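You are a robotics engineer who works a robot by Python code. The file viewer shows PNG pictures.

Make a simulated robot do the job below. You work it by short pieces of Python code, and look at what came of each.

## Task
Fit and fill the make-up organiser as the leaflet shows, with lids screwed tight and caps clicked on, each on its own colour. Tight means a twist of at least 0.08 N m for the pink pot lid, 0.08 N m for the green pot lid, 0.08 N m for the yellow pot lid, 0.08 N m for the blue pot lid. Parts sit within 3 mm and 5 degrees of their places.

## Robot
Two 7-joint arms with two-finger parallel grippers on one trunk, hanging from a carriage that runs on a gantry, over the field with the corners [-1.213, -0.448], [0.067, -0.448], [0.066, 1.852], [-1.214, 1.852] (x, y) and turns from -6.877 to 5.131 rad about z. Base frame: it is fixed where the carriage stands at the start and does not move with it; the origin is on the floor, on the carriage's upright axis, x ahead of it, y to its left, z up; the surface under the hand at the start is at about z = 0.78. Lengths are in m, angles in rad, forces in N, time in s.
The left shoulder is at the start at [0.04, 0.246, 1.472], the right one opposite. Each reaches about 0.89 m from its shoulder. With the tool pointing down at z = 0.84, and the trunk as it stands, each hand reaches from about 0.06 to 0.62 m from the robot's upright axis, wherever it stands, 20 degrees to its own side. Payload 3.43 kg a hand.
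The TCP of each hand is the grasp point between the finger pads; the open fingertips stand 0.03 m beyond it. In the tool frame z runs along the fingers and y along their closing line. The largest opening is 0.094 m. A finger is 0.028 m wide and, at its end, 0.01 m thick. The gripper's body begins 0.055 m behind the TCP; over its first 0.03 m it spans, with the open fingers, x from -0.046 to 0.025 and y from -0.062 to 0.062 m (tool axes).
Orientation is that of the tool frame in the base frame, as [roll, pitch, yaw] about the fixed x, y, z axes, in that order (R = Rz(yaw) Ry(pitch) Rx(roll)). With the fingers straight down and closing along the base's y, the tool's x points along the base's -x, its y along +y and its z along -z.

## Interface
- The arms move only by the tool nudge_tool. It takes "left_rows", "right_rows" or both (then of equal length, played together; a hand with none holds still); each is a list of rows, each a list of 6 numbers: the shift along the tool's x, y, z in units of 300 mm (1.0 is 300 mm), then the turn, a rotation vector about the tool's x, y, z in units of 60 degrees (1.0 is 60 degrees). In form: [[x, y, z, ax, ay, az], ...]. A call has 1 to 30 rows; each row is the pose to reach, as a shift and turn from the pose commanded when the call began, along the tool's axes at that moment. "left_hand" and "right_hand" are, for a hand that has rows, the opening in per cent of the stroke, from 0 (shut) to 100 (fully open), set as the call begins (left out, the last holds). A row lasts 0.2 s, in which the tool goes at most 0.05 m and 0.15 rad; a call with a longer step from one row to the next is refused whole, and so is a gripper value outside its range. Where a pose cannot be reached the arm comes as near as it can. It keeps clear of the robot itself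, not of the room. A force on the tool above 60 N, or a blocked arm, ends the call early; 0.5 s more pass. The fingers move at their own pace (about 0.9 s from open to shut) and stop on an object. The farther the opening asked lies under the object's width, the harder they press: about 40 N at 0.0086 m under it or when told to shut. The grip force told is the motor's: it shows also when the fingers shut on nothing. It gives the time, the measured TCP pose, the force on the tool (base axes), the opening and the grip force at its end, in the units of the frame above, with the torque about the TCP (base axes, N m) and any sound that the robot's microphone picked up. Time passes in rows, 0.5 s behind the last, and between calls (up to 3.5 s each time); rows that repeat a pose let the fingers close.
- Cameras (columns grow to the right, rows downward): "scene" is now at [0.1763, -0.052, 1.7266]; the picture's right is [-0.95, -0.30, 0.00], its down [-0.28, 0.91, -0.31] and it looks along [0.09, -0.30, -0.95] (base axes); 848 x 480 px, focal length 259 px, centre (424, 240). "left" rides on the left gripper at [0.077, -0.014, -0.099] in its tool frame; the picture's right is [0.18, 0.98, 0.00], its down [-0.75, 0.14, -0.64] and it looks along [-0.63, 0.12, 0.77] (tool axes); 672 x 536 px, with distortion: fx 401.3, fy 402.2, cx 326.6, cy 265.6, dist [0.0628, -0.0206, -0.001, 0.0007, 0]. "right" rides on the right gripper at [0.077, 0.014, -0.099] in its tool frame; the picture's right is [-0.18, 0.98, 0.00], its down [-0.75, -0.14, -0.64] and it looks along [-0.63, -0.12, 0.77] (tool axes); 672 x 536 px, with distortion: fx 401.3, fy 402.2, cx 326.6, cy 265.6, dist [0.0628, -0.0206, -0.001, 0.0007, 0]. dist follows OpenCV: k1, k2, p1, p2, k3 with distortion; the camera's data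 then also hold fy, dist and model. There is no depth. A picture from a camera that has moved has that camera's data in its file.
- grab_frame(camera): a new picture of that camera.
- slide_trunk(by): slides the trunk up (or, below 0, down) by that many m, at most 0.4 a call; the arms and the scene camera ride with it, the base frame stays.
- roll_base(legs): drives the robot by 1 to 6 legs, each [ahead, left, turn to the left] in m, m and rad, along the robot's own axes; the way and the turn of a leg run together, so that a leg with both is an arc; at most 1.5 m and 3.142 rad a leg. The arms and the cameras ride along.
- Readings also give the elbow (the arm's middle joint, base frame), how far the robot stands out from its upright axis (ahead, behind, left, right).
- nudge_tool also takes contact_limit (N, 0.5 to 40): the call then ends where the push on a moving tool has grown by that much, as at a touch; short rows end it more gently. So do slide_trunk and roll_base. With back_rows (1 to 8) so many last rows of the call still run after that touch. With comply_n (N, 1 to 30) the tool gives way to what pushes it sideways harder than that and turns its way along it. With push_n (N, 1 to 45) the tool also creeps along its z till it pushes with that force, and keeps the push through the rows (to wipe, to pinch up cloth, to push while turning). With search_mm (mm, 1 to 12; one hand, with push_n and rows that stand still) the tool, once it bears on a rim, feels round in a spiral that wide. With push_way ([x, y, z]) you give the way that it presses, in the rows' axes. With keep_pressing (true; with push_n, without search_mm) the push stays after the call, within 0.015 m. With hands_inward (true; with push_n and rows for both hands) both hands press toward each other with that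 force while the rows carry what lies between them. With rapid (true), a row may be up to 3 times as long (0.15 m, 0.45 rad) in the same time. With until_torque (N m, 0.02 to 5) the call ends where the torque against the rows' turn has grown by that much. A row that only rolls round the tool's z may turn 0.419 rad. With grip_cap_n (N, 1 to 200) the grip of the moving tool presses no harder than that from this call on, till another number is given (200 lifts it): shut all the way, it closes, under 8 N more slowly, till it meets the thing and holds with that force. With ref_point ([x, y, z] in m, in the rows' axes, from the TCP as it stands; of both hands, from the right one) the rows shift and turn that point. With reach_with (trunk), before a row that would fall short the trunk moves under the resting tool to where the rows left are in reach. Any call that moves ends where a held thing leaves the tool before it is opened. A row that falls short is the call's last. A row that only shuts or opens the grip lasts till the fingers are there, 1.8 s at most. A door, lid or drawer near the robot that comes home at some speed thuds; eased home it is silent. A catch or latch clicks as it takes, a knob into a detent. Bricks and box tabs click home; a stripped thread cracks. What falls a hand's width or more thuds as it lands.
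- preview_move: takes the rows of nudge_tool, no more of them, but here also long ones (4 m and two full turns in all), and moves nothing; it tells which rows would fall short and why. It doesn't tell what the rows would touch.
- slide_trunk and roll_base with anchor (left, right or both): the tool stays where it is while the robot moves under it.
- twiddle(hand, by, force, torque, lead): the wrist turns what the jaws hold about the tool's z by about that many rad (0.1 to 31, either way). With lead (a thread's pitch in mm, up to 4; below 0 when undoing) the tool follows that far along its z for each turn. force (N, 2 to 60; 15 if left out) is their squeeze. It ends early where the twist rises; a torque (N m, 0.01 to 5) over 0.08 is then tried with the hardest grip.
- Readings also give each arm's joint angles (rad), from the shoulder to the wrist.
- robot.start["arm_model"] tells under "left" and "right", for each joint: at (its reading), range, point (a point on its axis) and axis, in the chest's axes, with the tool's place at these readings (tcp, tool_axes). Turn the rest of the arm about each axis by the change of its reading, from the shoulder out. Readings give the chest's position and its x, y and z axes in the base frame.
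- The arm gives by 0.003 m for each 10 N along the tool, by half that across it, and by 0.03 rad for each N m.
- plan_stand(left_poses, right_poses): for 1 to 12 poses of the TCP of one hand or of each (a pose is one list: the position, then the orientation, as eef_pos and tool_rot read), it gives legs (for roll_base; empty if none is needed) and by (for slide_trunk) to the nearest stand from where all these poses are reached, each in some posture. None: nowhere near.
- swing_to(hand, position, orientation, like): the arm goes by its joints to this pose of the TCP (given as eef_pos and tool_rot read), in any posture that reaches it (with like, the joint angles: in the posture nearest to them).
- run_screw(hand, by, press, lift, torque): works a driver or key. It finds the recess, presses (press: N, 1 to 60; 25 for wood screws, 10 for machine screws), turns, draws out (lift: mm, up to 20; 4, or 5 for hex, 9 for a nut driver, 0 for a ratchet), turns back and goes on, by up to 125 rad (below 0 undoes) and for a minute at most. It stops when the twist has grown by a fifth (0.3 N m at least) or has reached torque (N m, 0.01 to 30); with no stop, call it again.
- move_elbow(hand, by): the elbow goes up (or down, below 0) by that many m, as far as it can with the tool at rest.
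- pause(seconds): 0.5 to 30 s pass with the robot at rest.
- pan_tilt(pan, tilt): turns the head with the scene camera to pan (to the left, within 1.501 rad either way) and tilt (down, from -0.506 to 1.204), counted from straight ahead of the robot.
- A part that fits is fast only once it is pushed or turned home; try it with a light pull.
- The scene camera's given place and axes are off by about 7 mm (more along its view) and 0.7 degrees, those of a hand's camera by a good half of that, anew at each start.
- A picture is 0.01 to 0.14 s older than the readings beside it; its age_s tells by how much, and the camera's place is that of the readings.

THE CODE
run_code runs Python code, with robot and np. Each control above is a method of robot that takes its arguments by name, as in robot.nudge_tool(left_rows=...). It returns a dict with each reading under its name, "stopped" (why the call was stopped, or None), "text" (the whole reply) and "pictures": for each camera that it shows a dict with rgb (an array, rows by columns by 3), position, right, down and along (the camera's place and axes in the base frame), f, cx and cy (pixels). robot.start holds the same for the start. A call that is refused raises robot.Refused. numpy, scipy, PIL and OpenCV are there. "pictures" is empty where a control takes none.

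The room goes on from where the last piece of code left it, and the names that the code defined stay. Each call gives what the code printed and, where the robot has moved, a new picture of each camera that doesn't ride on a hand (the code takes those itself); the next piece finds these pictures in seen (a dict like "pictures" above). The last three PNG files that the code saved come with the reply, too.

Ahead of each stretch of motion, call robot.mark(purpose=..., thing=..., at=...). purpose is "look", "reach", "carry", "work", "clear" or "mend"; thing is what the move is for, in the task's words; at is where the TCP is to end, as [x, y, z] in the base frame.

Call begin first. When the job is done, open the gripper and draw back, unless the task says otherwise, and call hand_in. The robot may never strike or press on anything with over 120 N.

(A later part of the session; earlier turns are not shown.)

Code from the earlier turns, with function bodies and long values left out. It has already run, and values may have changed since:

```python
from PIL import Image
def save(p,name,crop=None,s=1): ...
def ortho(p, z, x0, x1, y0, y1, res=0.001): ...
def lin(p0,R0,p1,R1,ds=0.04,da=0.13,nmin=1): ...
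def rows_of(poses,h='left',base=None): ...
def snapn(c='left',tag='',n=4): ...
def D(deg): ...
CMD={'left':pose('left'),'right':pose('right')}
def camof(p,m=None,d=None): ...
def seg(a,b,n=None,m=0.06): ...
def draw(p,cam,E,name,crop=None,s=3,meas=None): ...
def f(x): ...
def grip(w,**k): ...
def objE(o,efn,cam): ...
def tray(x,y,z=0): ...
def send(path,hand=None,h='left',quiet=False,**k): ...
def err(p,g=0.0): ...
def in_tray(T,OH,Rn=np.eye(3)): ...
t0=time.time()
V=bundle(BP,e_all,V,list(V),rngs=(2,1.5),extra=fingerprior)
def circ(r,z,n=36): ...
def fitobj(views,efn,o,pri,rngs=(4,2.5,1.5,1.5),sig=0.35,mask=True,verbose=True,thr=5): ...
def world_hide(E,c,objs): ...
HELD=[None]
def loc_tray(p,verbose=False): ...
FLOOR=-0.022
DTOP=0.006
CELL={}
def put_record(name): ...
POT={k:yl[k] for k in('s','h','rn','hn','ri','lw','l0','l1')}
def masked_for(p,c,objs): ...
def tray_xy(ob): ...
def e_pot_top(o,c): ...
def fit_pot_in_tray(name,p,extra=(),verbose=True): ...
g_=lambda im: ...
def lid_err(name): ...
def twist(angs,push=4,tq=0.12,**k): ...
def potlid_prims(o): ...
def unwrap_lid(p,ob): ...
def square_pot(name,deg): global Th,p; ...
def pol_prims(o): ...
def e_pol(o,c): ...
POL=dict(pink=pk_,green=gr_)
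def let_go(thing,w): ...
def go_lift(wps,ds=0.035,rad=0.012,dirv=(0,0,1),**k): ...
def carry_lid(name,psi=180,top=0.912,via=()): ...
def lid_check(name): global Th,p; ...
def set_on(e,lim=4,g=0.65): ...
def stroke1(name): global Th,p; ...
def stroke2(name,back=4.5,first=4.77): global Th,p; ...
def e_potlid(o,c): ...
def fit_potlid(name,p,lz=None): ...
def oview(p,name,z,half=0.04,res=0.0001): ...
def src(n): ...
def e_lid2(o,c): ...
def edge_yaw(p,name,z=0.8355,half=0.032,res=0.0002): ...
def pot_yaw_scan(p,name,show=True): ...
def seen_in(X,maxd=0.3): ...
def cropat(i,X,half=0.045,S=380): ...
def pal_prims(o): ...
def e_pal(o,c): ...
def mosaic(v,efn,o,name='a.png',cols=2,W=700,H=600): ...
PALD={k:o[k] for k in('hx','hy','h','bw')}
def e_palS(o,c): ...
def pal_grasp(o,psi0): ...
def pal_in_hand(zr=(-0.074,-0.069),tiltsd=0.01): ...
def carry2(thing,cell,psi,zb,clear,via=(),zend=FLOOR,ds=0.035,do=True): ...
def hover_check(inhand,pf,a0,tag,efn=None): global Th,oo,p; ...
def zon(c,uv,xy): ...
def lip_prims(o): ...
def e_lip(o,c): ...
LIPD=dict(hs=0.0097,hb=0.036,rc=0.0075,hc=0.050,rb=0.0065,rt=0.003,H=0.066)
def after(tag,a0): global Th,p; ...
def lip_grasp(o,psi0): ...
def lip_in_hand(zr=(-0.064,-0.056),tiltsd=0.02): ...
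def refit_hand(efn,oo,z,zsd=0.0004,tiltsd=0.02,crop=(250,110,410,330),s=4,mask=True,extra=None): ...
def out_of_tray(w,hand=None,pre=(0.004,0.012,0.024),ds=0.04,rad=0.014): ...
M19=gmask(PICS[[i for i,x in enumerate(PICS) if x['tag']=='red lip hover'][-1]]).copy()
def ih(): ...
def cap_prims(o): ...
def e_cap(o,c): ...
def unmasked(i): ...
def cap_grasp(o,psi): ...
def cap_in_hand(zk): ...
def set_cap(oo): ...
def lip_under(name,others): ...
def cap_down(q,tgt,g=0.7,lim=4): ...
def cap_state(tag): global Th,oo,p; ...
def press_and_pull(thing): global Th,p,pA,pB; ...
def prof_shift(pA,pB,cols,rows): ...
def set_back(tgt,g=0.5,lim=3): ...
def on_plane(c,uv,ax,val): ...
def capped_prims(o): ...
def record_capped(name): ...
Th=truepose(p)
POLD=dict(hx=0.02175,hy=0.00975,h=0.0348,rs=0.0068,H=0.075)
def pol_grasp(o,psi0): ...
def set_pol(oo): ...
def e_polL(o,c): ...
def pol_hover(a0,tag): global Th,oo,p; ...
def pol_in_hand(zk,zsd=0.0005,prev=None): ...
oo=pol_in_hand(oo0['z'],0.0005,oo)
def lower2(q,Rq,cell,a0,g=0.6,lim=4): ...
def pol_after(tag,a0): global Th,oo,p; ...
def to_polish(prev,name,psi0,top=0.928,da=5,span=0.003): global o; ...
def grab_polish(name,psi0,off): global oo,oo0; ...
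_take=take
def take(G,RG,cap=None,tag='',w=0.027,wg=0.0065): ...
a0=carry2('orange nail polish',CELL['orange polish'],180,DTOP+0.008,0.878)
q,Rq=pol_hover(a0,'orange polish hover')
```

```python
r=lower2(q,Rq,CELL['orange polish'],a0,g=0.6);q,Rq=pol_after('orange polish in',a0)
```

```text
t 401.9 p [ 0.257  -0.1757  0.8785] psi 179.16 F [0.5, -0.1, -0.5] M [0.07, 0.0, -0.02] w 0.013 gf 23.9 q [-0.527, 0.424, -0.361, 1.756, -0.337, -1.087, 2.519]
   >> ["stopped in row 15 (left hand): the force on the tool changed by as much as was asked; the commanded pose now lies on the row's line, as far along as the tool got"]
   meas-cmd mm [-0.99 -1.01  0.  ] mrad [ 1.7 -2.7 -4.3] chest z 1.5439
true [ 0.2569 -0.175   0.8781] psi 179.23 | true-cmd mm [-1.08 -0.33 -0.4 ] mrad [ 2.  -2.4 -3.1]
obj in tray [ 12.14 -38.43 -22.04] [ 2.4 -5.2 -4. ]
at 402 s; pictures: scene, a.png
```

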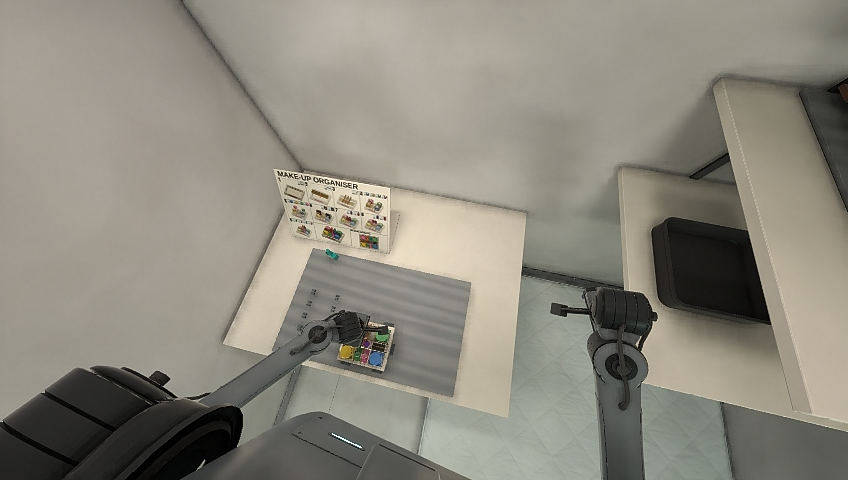

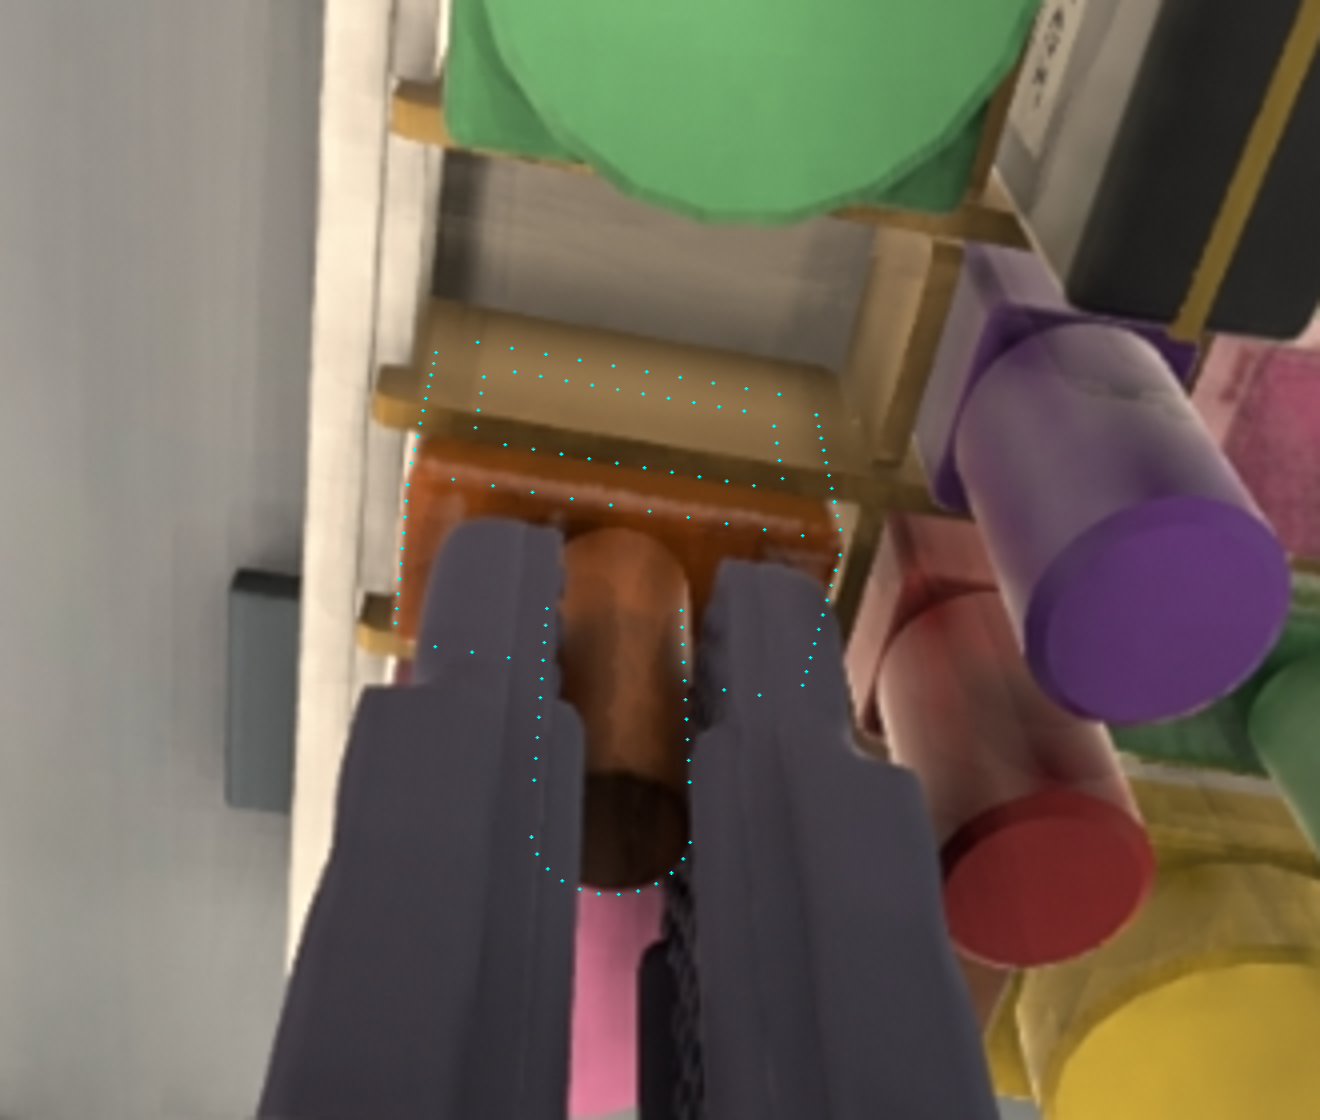

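```python
POL['teal'].update(x=0.4792,y=-0.4206,a=np.radians(-15.5))
o=to_polish('orange','teal',70,top=0.928)
```

```text
[ 0.4792 -0.4206  0.8695] 74.5
every row is in reach
t 406.7 p [ 0.4786 -0.4206  0.9007] psi 74.54 F [0.7, -0.4, 0.9] M [0.02, -0.03, 0.01] w 0.022 gf 0.0 q [0.208, 0.723, -0.377, 1.009, -1.007, -0.642, 0.942]
   meas-cmd mm [-0.6   0.    0.15] mrad [ 3.  -0.2  0.7] chest z 1.5441
true [ 0.479  -0.4205  0.9004] psi 74.51 | true-cmd mm [-0.22  0.13 -0.18] mrad [ 2.4 -2.   0.1]
116 pts med px 0.24 in 0.81 x=478.65(0.05) y=-421.91(0.13) a=-14.78deg(0.32) z=787.28(0.29)
at 407 s; pictures: scene, a.png
```

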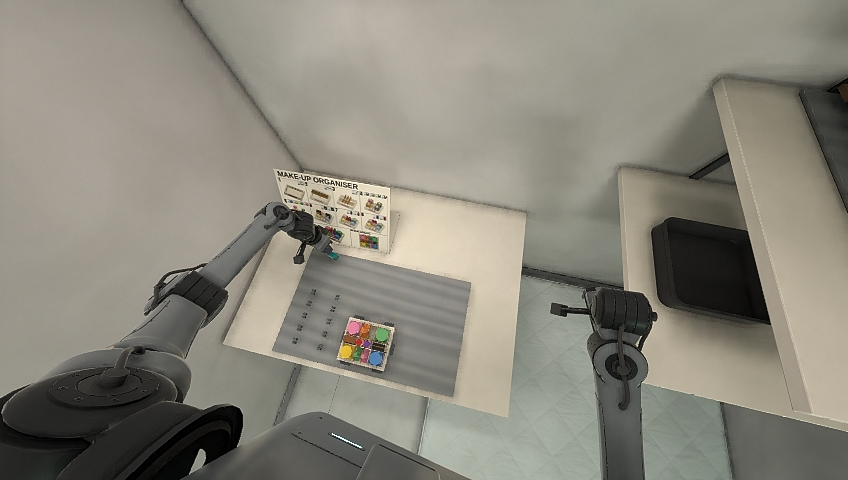

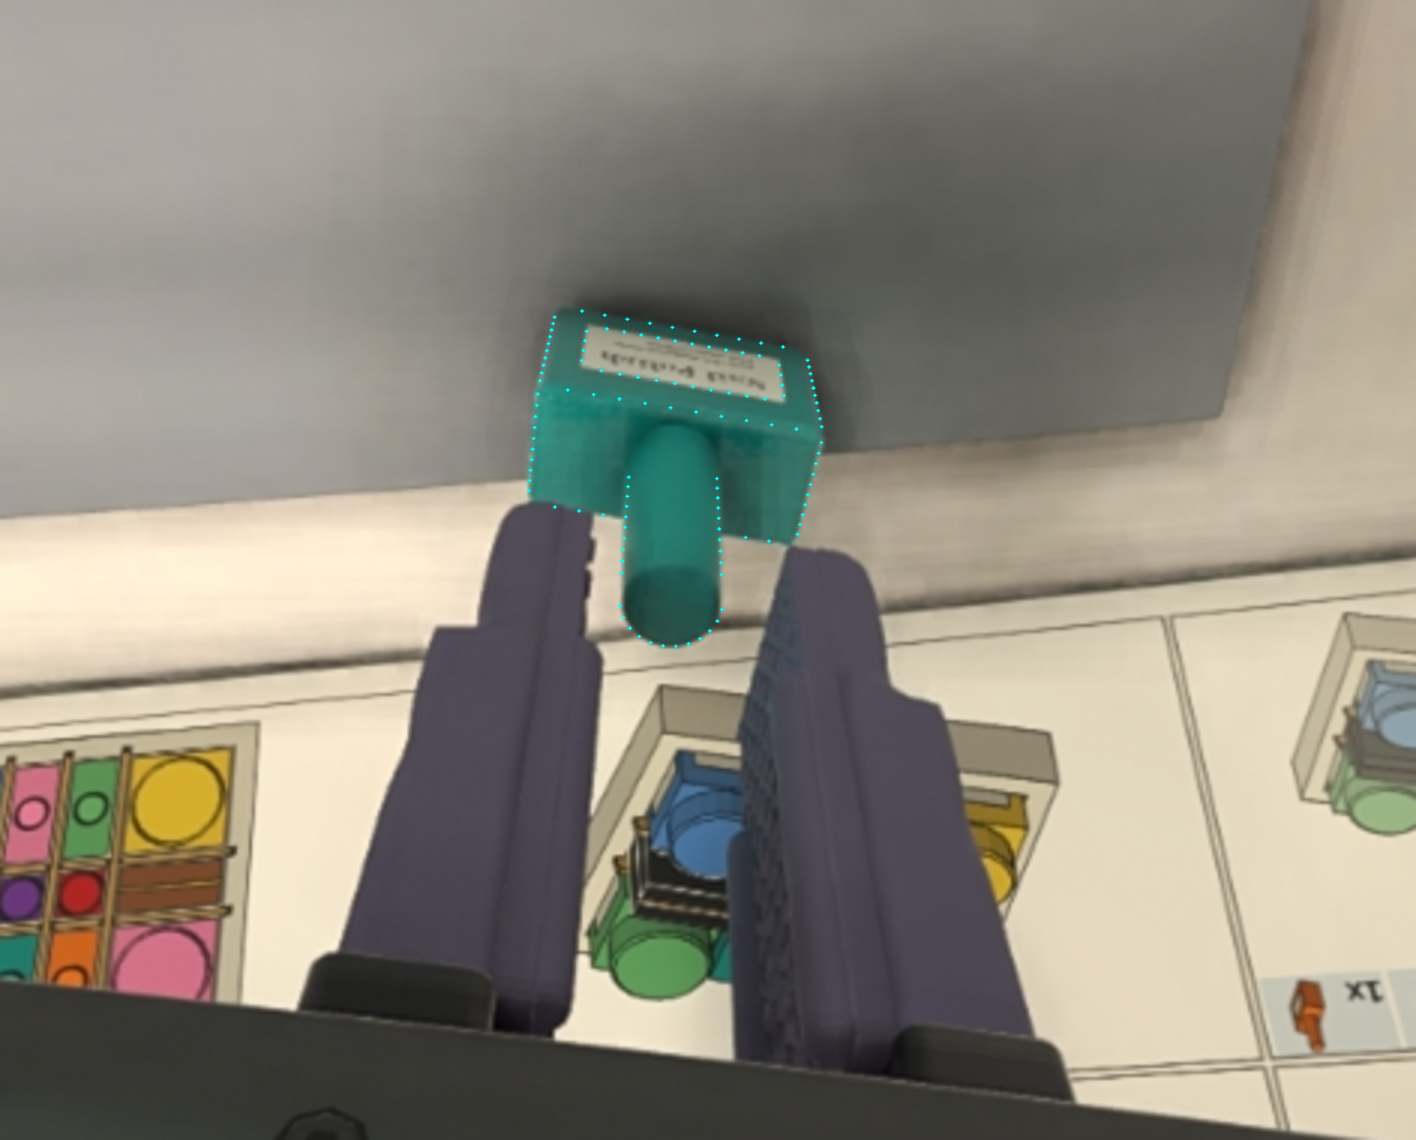

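```python
def take(G,RG,cap=None,tag='',w=None,wg=0.0060): return _take(G,RG,cap,tag,w,wg)
grab_polish('teal',70,0.0012)
```

```text
t 408.6 p [ 0.4776 -0.4229  0.8705] psi 74.66 F [0.6, 0.1, -0.2] M [0.02, 0.0, 0.02] w 0.0128 gf 27.7 q [0.26, 0.667, -0.426, 0.855, -0.909, -0.606, 0.834]
   meas-cmd mm [-1.1  -0.51  0.58] mrad [ 3.1 -2.8 -3.6] chest z 1.5441
expected in hand [  0.47   0.21 -83.13]
[(705, np.float64(90.8)), (705, np.float64(90.9)), (702, np.float64(91.0)), (701, np.float64(91.1)), (714, np.float64(92.5))]
98 pts med px 0.19 in 0.88 x=1.00(0.12) y=0.45(0.10) z=-82.98(0.31) ry=-2.95(3.21) rx=3.89(2.55) a=91.01deg(0.33)
at 409 s; pictures: scene, b.png
```

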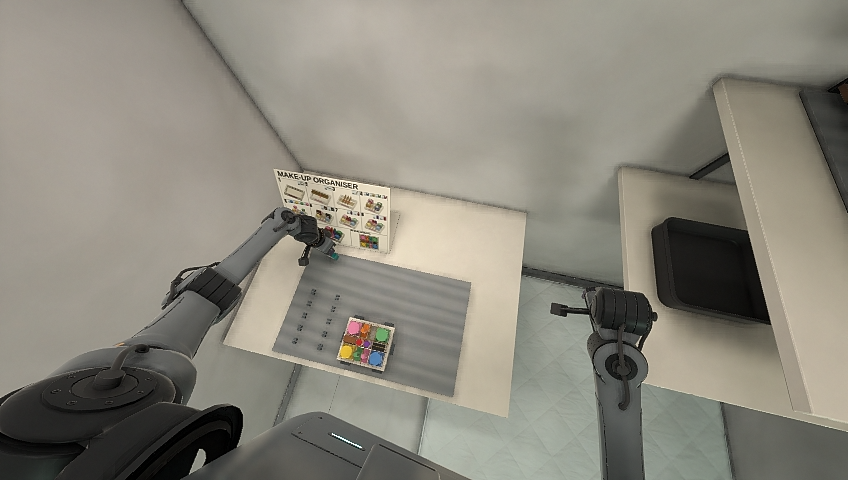

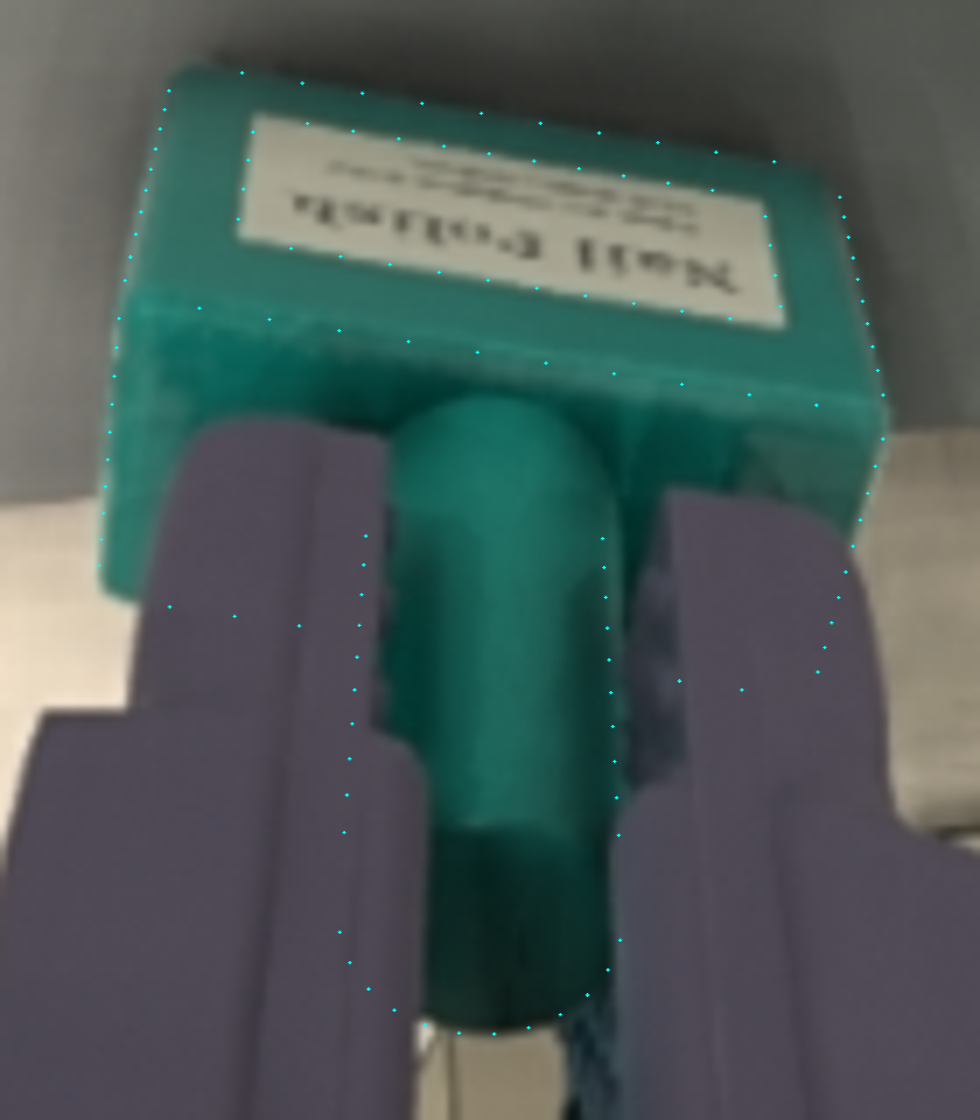

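```python
a0=carry2('teal nail polish',CELL['teal polish'],180,DTOP+0.008,0.884,via=[(tray(-0.006,-0.10),D(168))])
q,Rq=pol_hover(a0,'teal polish hover')
```

```text
every row is in reach top 0.9669799009058919
t 413.5 p [ 0.2332 -0.1742  0.9139] psi 178.88 F [0.8, 0.1, -0.2] M [-0.03, -0.03, 0.02] w 0.0128 gf 28.2 q [-0.522, 0.457, -0.408, 1.878, -0.41, -1.185, 2.653]
   meas-cmd mm [-1.14  0.35 -0.57] mrad [-1.3  1.  -3.5] chest z 1.5436
[(597, np.float64(88.8)), (632, np.float64(89.9)), (620, np.float64(90.7)), (628, np.float64(91.3)), (619, np.float64(93.4))]
80 pts med px 0.17 in 0.90 x=1.23(0.14) y=0.45(0.10) z=-82.88(0.34) ry=-5.84(4.00) rx=4.84(3.28) a=89.98deg(0.42)
true [ 0.233  -0.1746  0.914 ] psi 178.93 | true-cmd mm [-1.3  -0.08 -0.45] mrad [-0.6  0.7 -2.6]
obj in tray mm [-14.39 -38.31  13.65] mrad [ -1.    3.6 -20.4]  n 68 d [-0.3 -0.7  0.4  0.  -0.3  1.2]
at 413 s; pictures: scene, b.png, a.png
```

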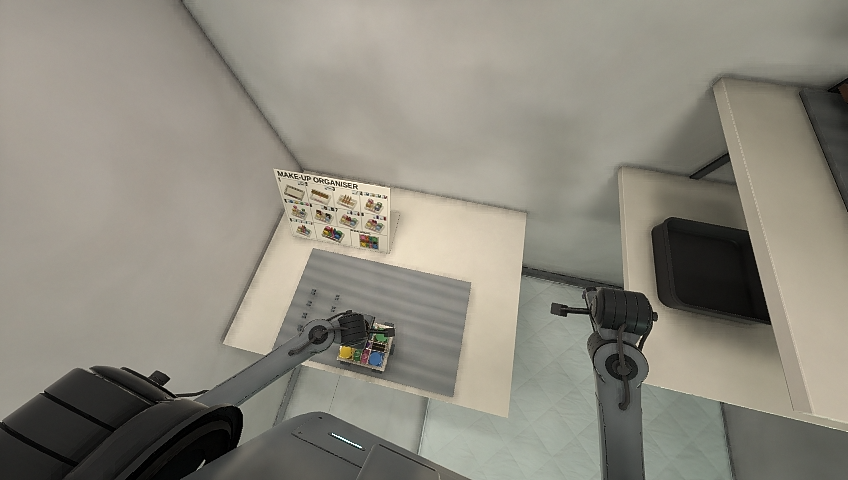

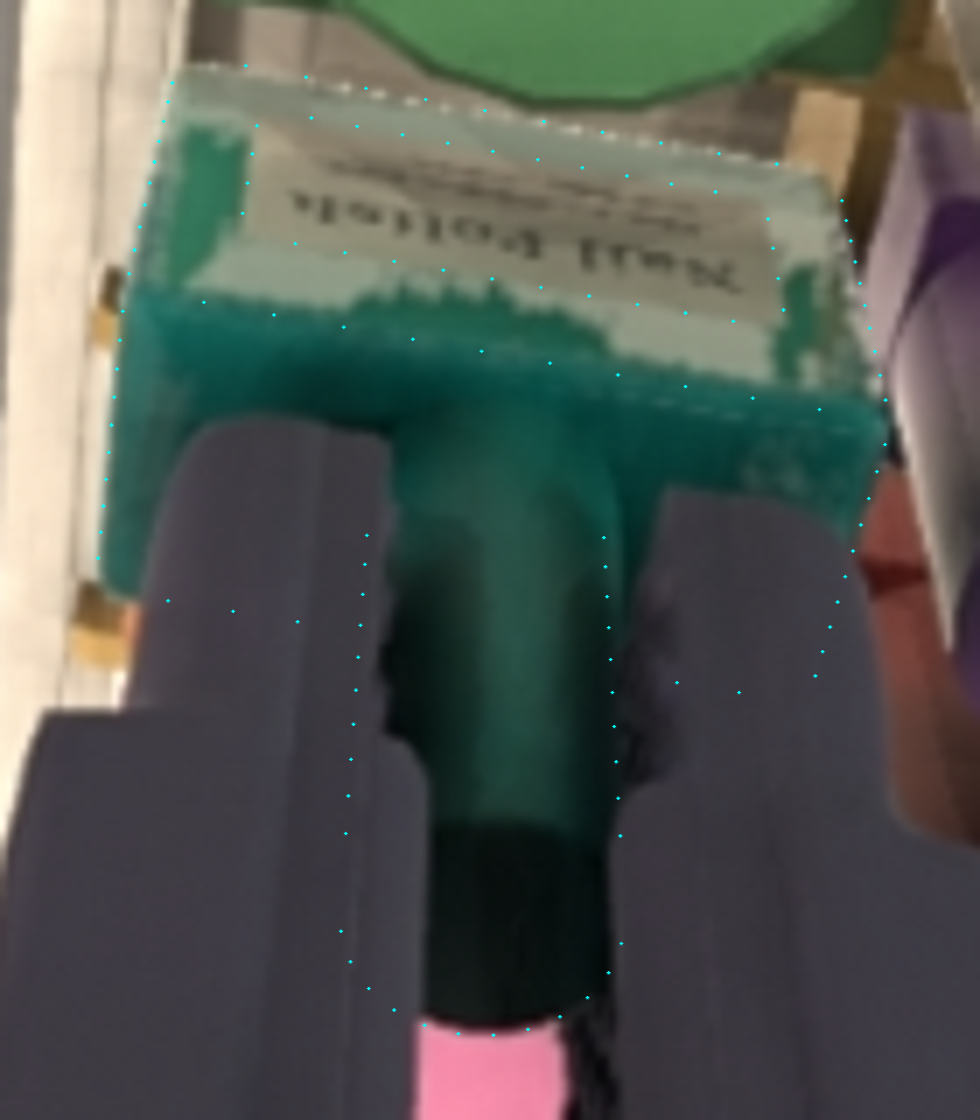

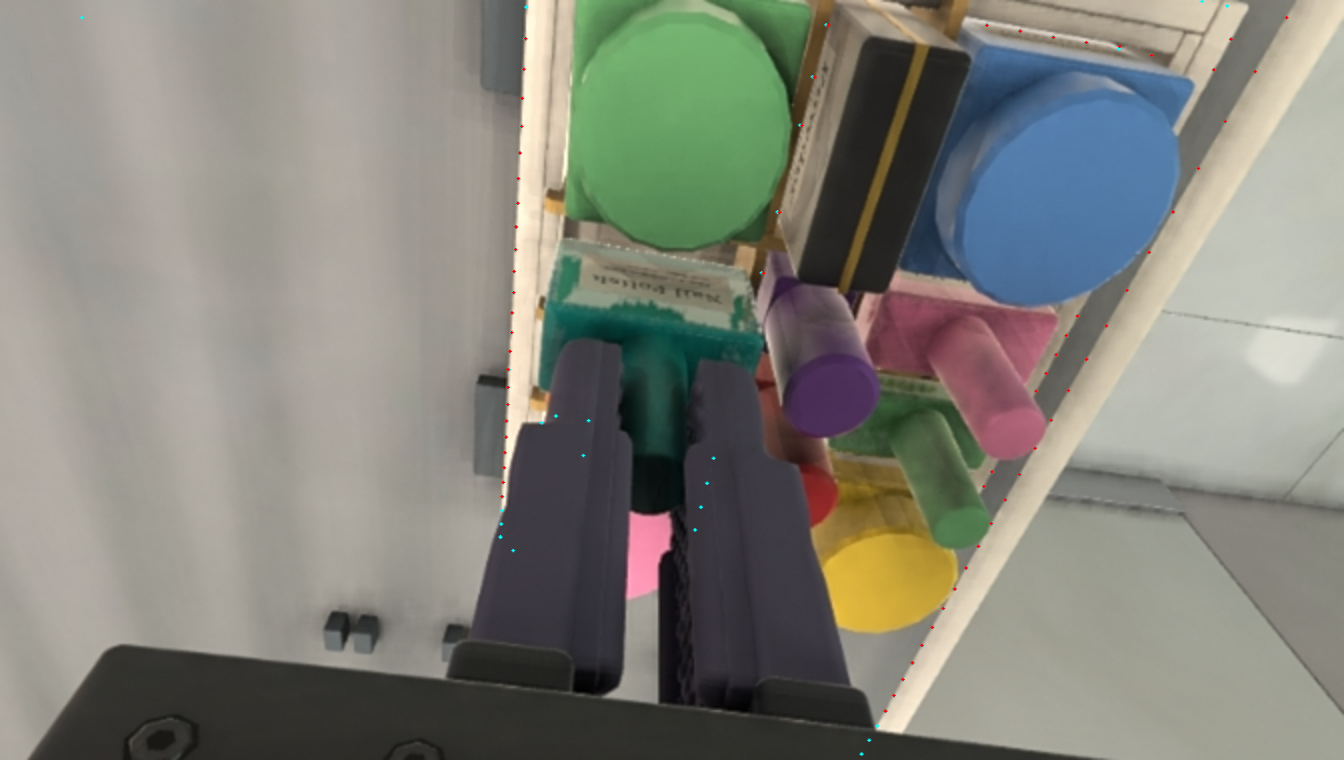

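```python
oo.update(a=np.radians(90.6),x=0.0011);set_pol(oo);q,Rq=in_tray(Th,HELD[0][2])
r=lower2(q,Rq,CELL['teal polish'],a0,g=0.8);q,Rq=pol_after('teal polish in',a0)
```

```text
t 416.9 p [ 0.2351 -0.1746  0.8778] psi 179.34 F [-1.5, 0.1, 1.2] M [0.02, 0.0, -0.01] w 0.0128 gf 29.0 q [-0.489, 0.431, -0.449, 1.752, -0.286, -1.11, 2.548]
   >> ["stopped in row 15 (left hand): the force on the tool changed by as much as was asked; the commanded pose now lies on the row's line, as far along as the tool got"]
   meas-cmd mm [-0.4  -0.15 -0.04] mrad [-1.4 -2.  -4.9] chest z 1.5434
true [ 0.2354 -0.1747  0.8783] psi 179.32 | true-cmd mm [-0.09 -0.2   0.42] mrad [-1.  -1.8 -5.2]
obj in tray [-11.68 -38.39 -22.1 ] [-1.4  1.1 -2.9]
at 417 s; pictures: scene, a.png
```

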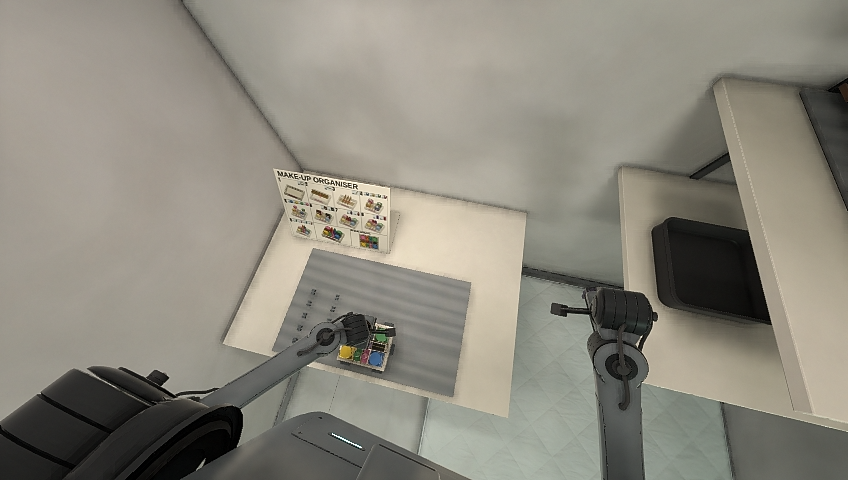

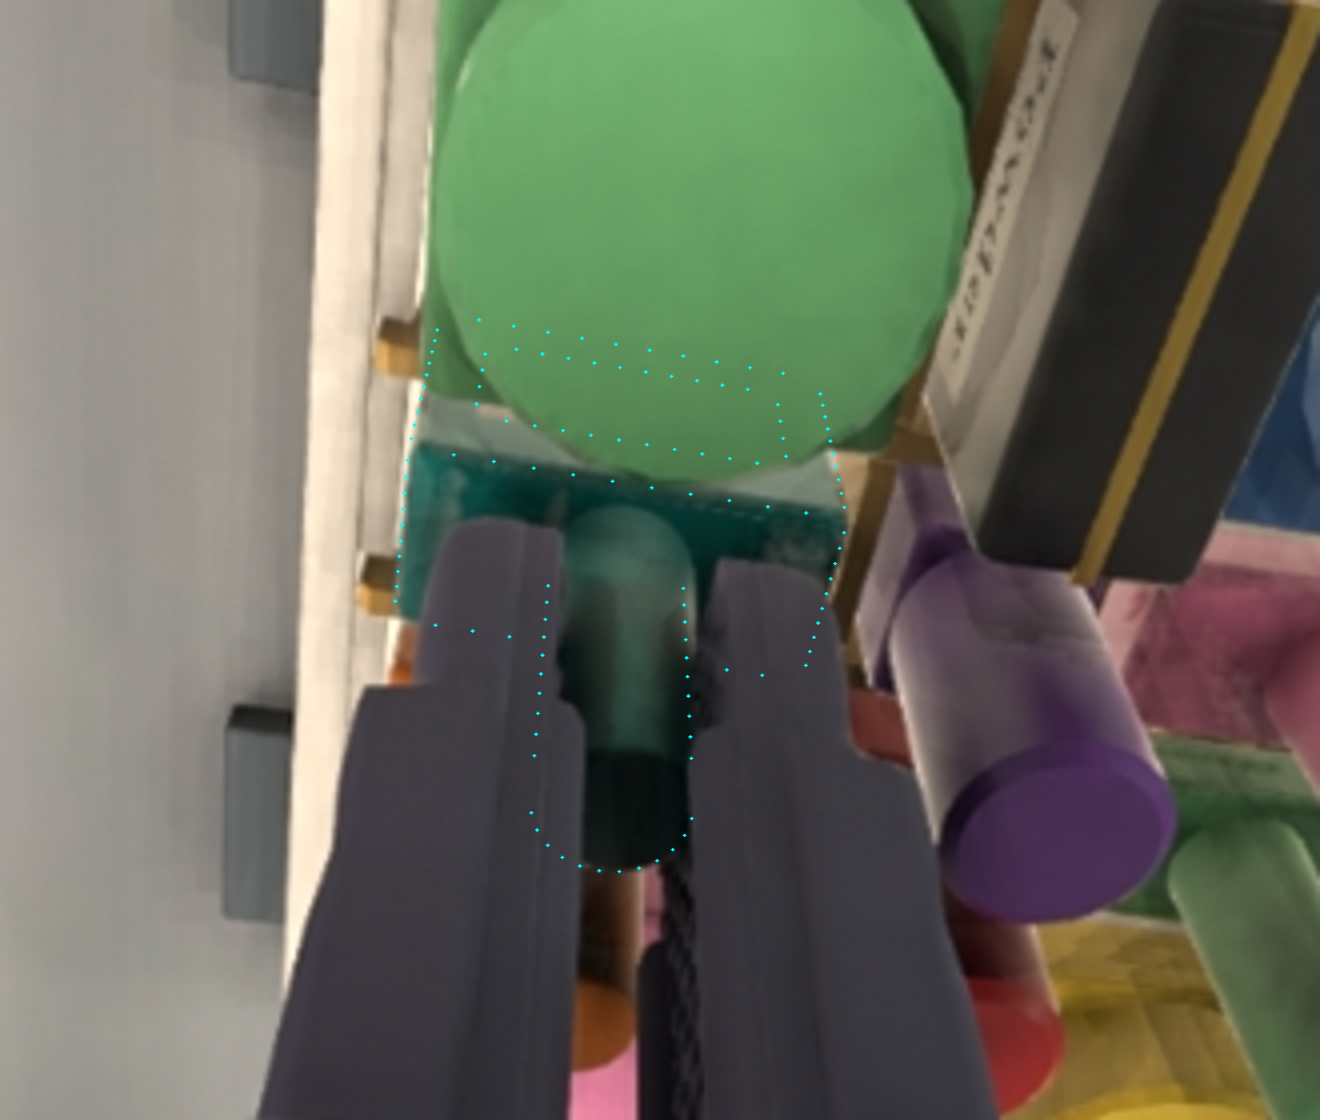

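```python
c,Rc=CMD['left'];END=(np.array([0.212,-0.150,1.01]),D(178))
w=[(np.r_[c[:2],0.93],Rc),END]
t=robot.preview_move(left_rows=rows_of(w,'left',CMD['left']))['text'];print(t)
if t.startswith('every'):
    put_record('teal polish');robot.mark(purpose='clear',thing='teal nail polish',at=END[0].tolist())
    grip(0.022,quiet=True)
    send([(c+[0,0,z],Rc) for z in(0.005,0.015,0.032,0.050)],quiet=True)
    send(lin(*CMD['left'],*END,ds=0.022),hand=100)
    p=snapn('left','final',n=8);loc_tray(p);err(p);pF=p;save(p,'a.png',(130,0,540,330),4)
```

```text
every row is in reach
t 420.3 p [ 0.2115 -0.1496  1.0104] psi 177.73 F [0.1, 0.0, -0.1] M [-0.02, -0.02, -0.01] w 0.0938 gf 0.1 q [-0.703, 0.374, -0.323, 2.217, -0.389, -1.426, 2.536]
   meas-cmd mm [-0.5  0.4  0.4] mrad [-3.6 -0.9 -4.7] chest z 1.5434
true [ 0.2113 -0.1499  1.0105] psi 177.93 | true-cmd mm [-0.69  0.05  0.51] mrad [-3.1 -2.6 -1.2]
at 420 s; pictures: scene, a.png
```

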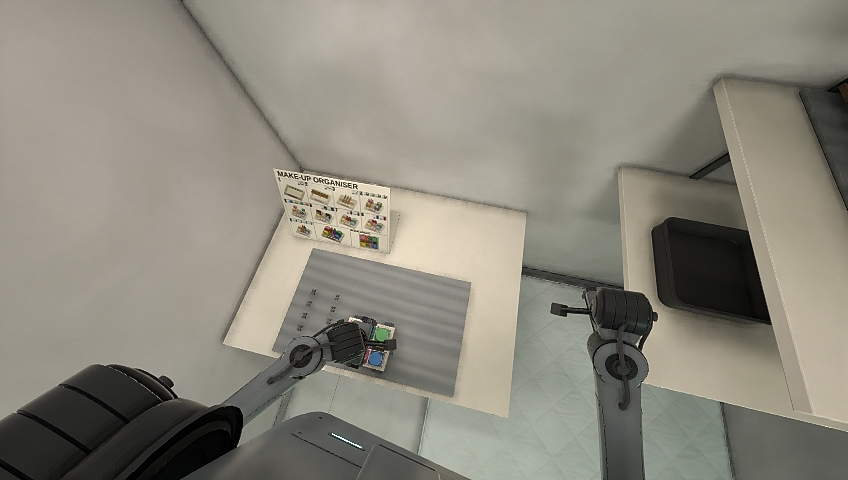

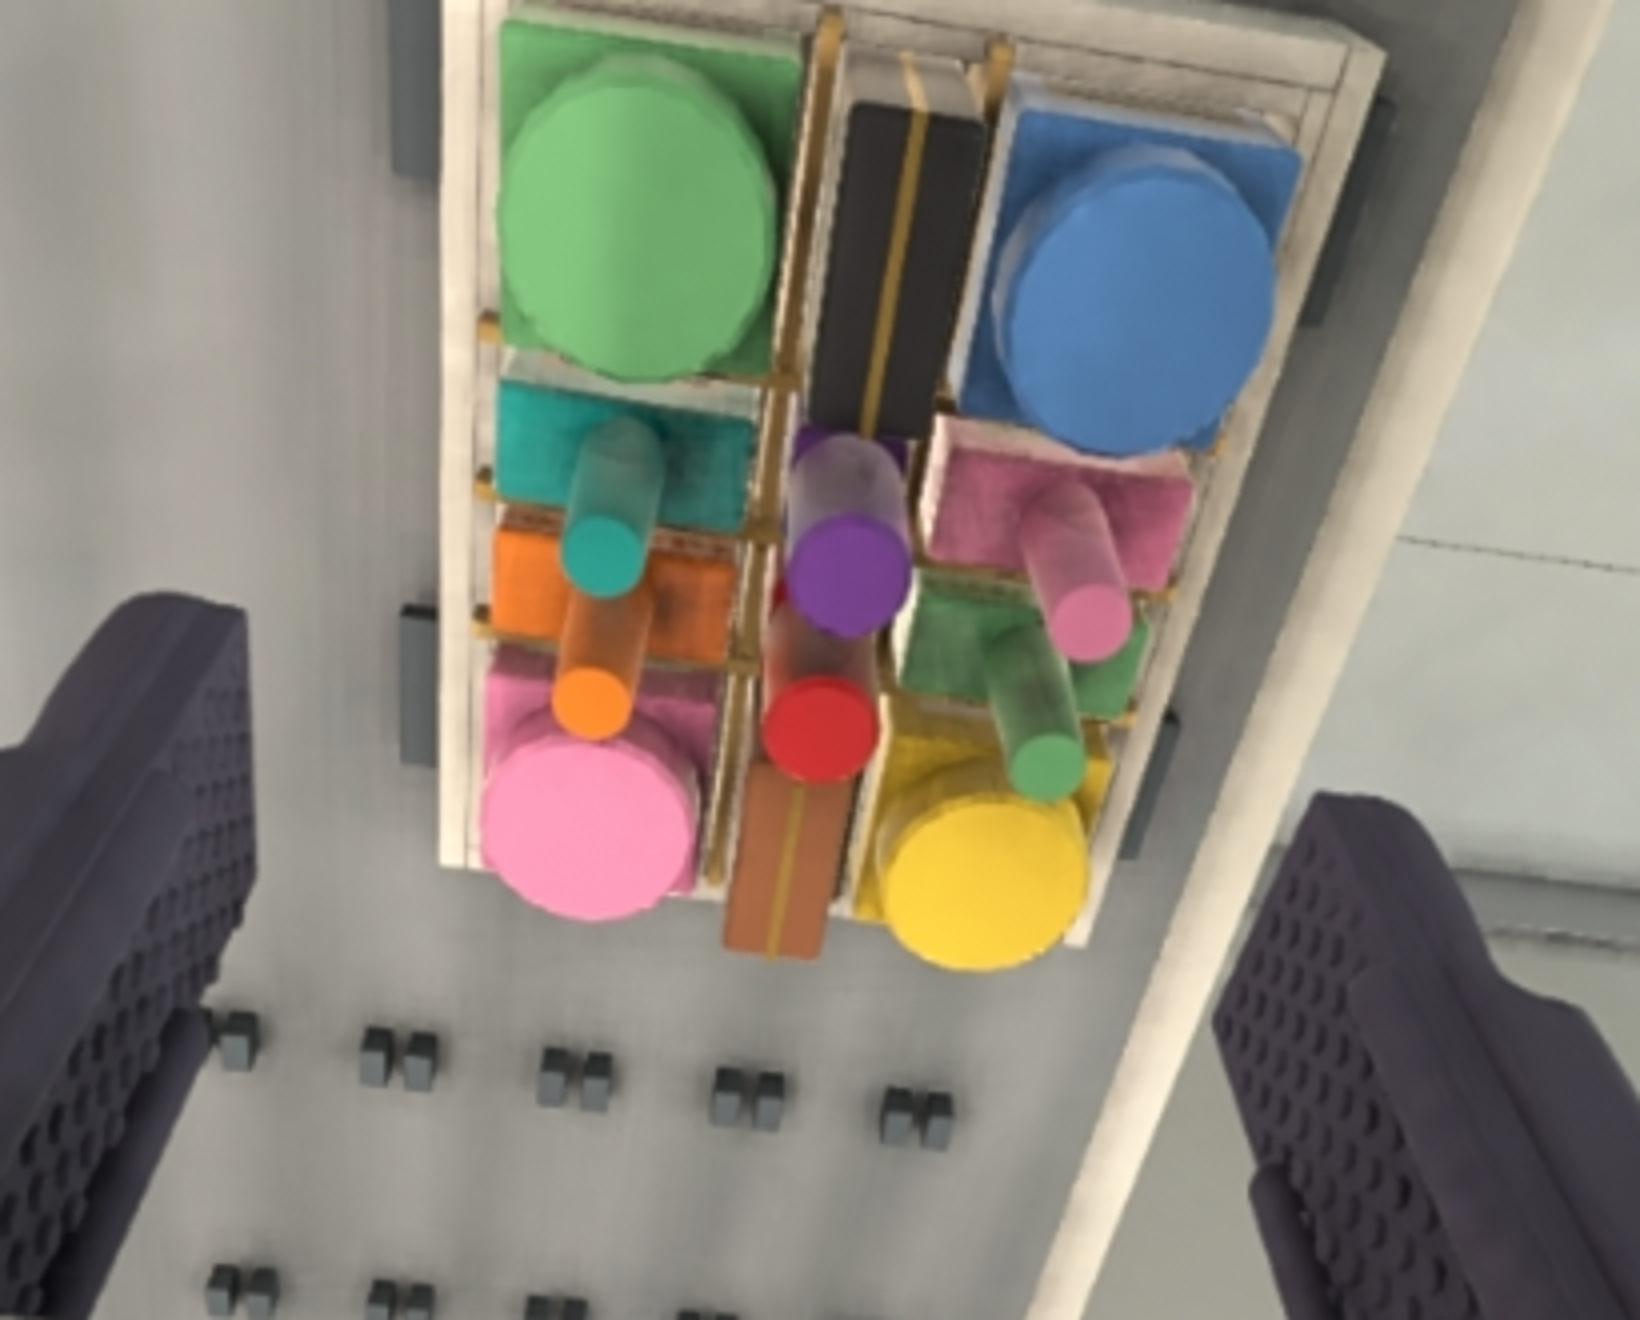

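```python
c=camof(pF);zf=V['tz']+FLOOR
def at(cell,a,**k):
    t_=tray(*cell);return dict(k,x=t_[0],y=t_[1],z=zf,a=V['tyaw']+a)
def top_box(hx,hy,z): return np.vstack([seg((sx*hx,-hy,z),(sx*hx,hy,z),10,.1) for sx in(1,-1)]+[seg((-hx,sy*hy,z),(hx,sy*hy,z),10,.1) for sy in(1,-1)])
M={}
for nm in('yellow','blue','pink','green'): M[nm+' pot']=(at(CELL[nm],0,lz=0.0407),potlid_prims,lambda o,c:np.vstack([top_box(.0215,.0215,0.0400),circ(0.0200,0.0542,36)]))
for nm in('black','brown'): M[nm+' palette']=(at(CELL[nm],0,**PALD),pal_prims,lambda o,c:top_box(.0215,.0094,0.0555))
for nm in('red','purple'): M[nm+' lipstick']=(at(CELL[nm],0,**LIPD),capped_prims,lambda o,c:np.vstack([top_box(.0095,.0095,0.0366),circ(0.0095,0.0718,28)]))
for nm in('green','pink','orange','teal'): M[nm+' polish']=(at(CELL[nm+' polish'],np.pi/2,**POLD),pol_prims,lambda o,c:np.vstack([top_box(.0215,.0095,0.0345),circ(0.0066,0.075,24)]))
objs=[(m[0],m[1]) for m in M.values()];allE=[];pn=dict(pF);pn['mask']=np.zeros_like(M19)
for nm,(ob,pf,ef) in M.items():
    E=objE(ob,ef,c);E0=ef(ob,None);up=E.copy();up[:,2]+=0.0022
    hid=world_hide(up,c,objs);Ev=E0[~hid];f=lambda o,c,Ev=Ev:Ev
    o_=fitobj([(pn,c)],f,ob,dict(x=.002,y=.002,a=.06),rngs=(2.5,1.5,1.2),thr=3,verbose=False)
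    print(f"{nm:16s} off mm {(o_['x']-ob['x'])*1000:5.1f} {(o_['y']-ob['y'])*1000:5.1f}  yaw {np.degrees(o_['a']-ob['a']):5.1f}  n {o_['n']} med {o_['med']:.2f}");allE.append(objE(ob,f,c))
draw(pF,c,np.vstack(allE),'a.png',(230,0,490,255),6)
t0=tray(0,0);Image.fromarray(ortho(c,0.833,t0[0]-.095,t0[0]+.095,t0[1]-.08,t0[1]+.08,0.00013)).save('b.png')
```

```text
Traceback (most recent call last):
  File "code196", line 13, in <module>
    hid=world_hide(up,c,objs);Ev=E0[~hid];f=lambda o,c,Ev=Ev:Ev
  File "code61", line 8, in world_hide
    bad|=inside(X[:,None]+t[None,:,None]*d[:,None],pf(ob),-0.001).any(1)
                                                   ~~^^^^
  File "code87", line 3, in potlid_prims
    def potlid_prims(o): return [('b',o['s'],o['s'],0,o['h']),('c',LDIM['r'],o['lz'],o['lz']+LDIM['h'])]
                                      ~^^^^^
KeyError: 's'
at 420 s; pictures: none, as the robot has not moved
```

```python
for nm in('yellow','blue','pink','green'): M[nm+' pot'][0].update(s=POT['s'],h=POT['h'])
allE=[]
for nm,(ob,pf,ef) in M.items():
    E=objE(ob,ef,c);E0=ef(ob,None);up=E.copy();up[:,2]+=0.0022
    hid=world_hide(up,c,objs);Ev=E0[~hid];f=lambda o,c,Ev=Ev:Ev
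    o_=fitobj([(pn,c)],f,ob,dict(x=.002,y=.002,a=.06),rngs=(2.5,1.5,1.2),thr=3,verbose=False)
    print(f"{nm:16s} off mm {(o_['x']-ob['x'])*1000:5.1f} {(o_['y']-ob['y'])*1000:5.1f}  yaw {np.degrees(o_['a']-ob['a']):5.1f}  n {o_['n']} med {o_['med']:.2f}");allE.append(objE(ob,f,c))
draw(pF,c,np.vstack(allE),'a.png',(230,0,490,255),6)
t0=tray(0,0);Image.fromarray(ortho(c,0.833,t0[0]-.095,t0[0]+.095,t0[1]-.08,t0[1]+.08,0.00013)).save('b.png')
```

```text
yellow pot       off mm   0.1  -0.4  yaw  -0.6  n 53 med 0.26
blue pot         off mm  -0.0  -0.6  yaw   0.2  n 60 med 0.34
pink pot         off mm  -1.0  -0.5  yaw   0.4  n 51 med 0.30
green pot        off mm  -0.3   0.3  yaw   2.0  n 58 med 0.40
black palette    off mm  -0.0  -0.5  yaw   0.1  n 34 med 0.16
brown palette    off mm   0.3  -0.5  yaw  -0.1  n 31 med 0.20
red lipstick     off mm   0.5  -0.1  yaw   0.9  n 27 med 0.36
purple lipstick  off mm  -0.4   0.0  yaw   1.0  n 30 med 0.27
green polish     off mm   0.8   0.2  yaw  -0.2  n 52 med 0.32
pink polish      off mm   0.3   0.1  yaw   0.8  n 53 med 0.23
orange polish    off mm   0.0  -0.3  yaw   0.4  n 52 med 0.39
teal polish      off mm   0.7  -0.2  yaw  -0.2  n 53 med 0.27
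at 420 s; pictures: a.png, b.png
```

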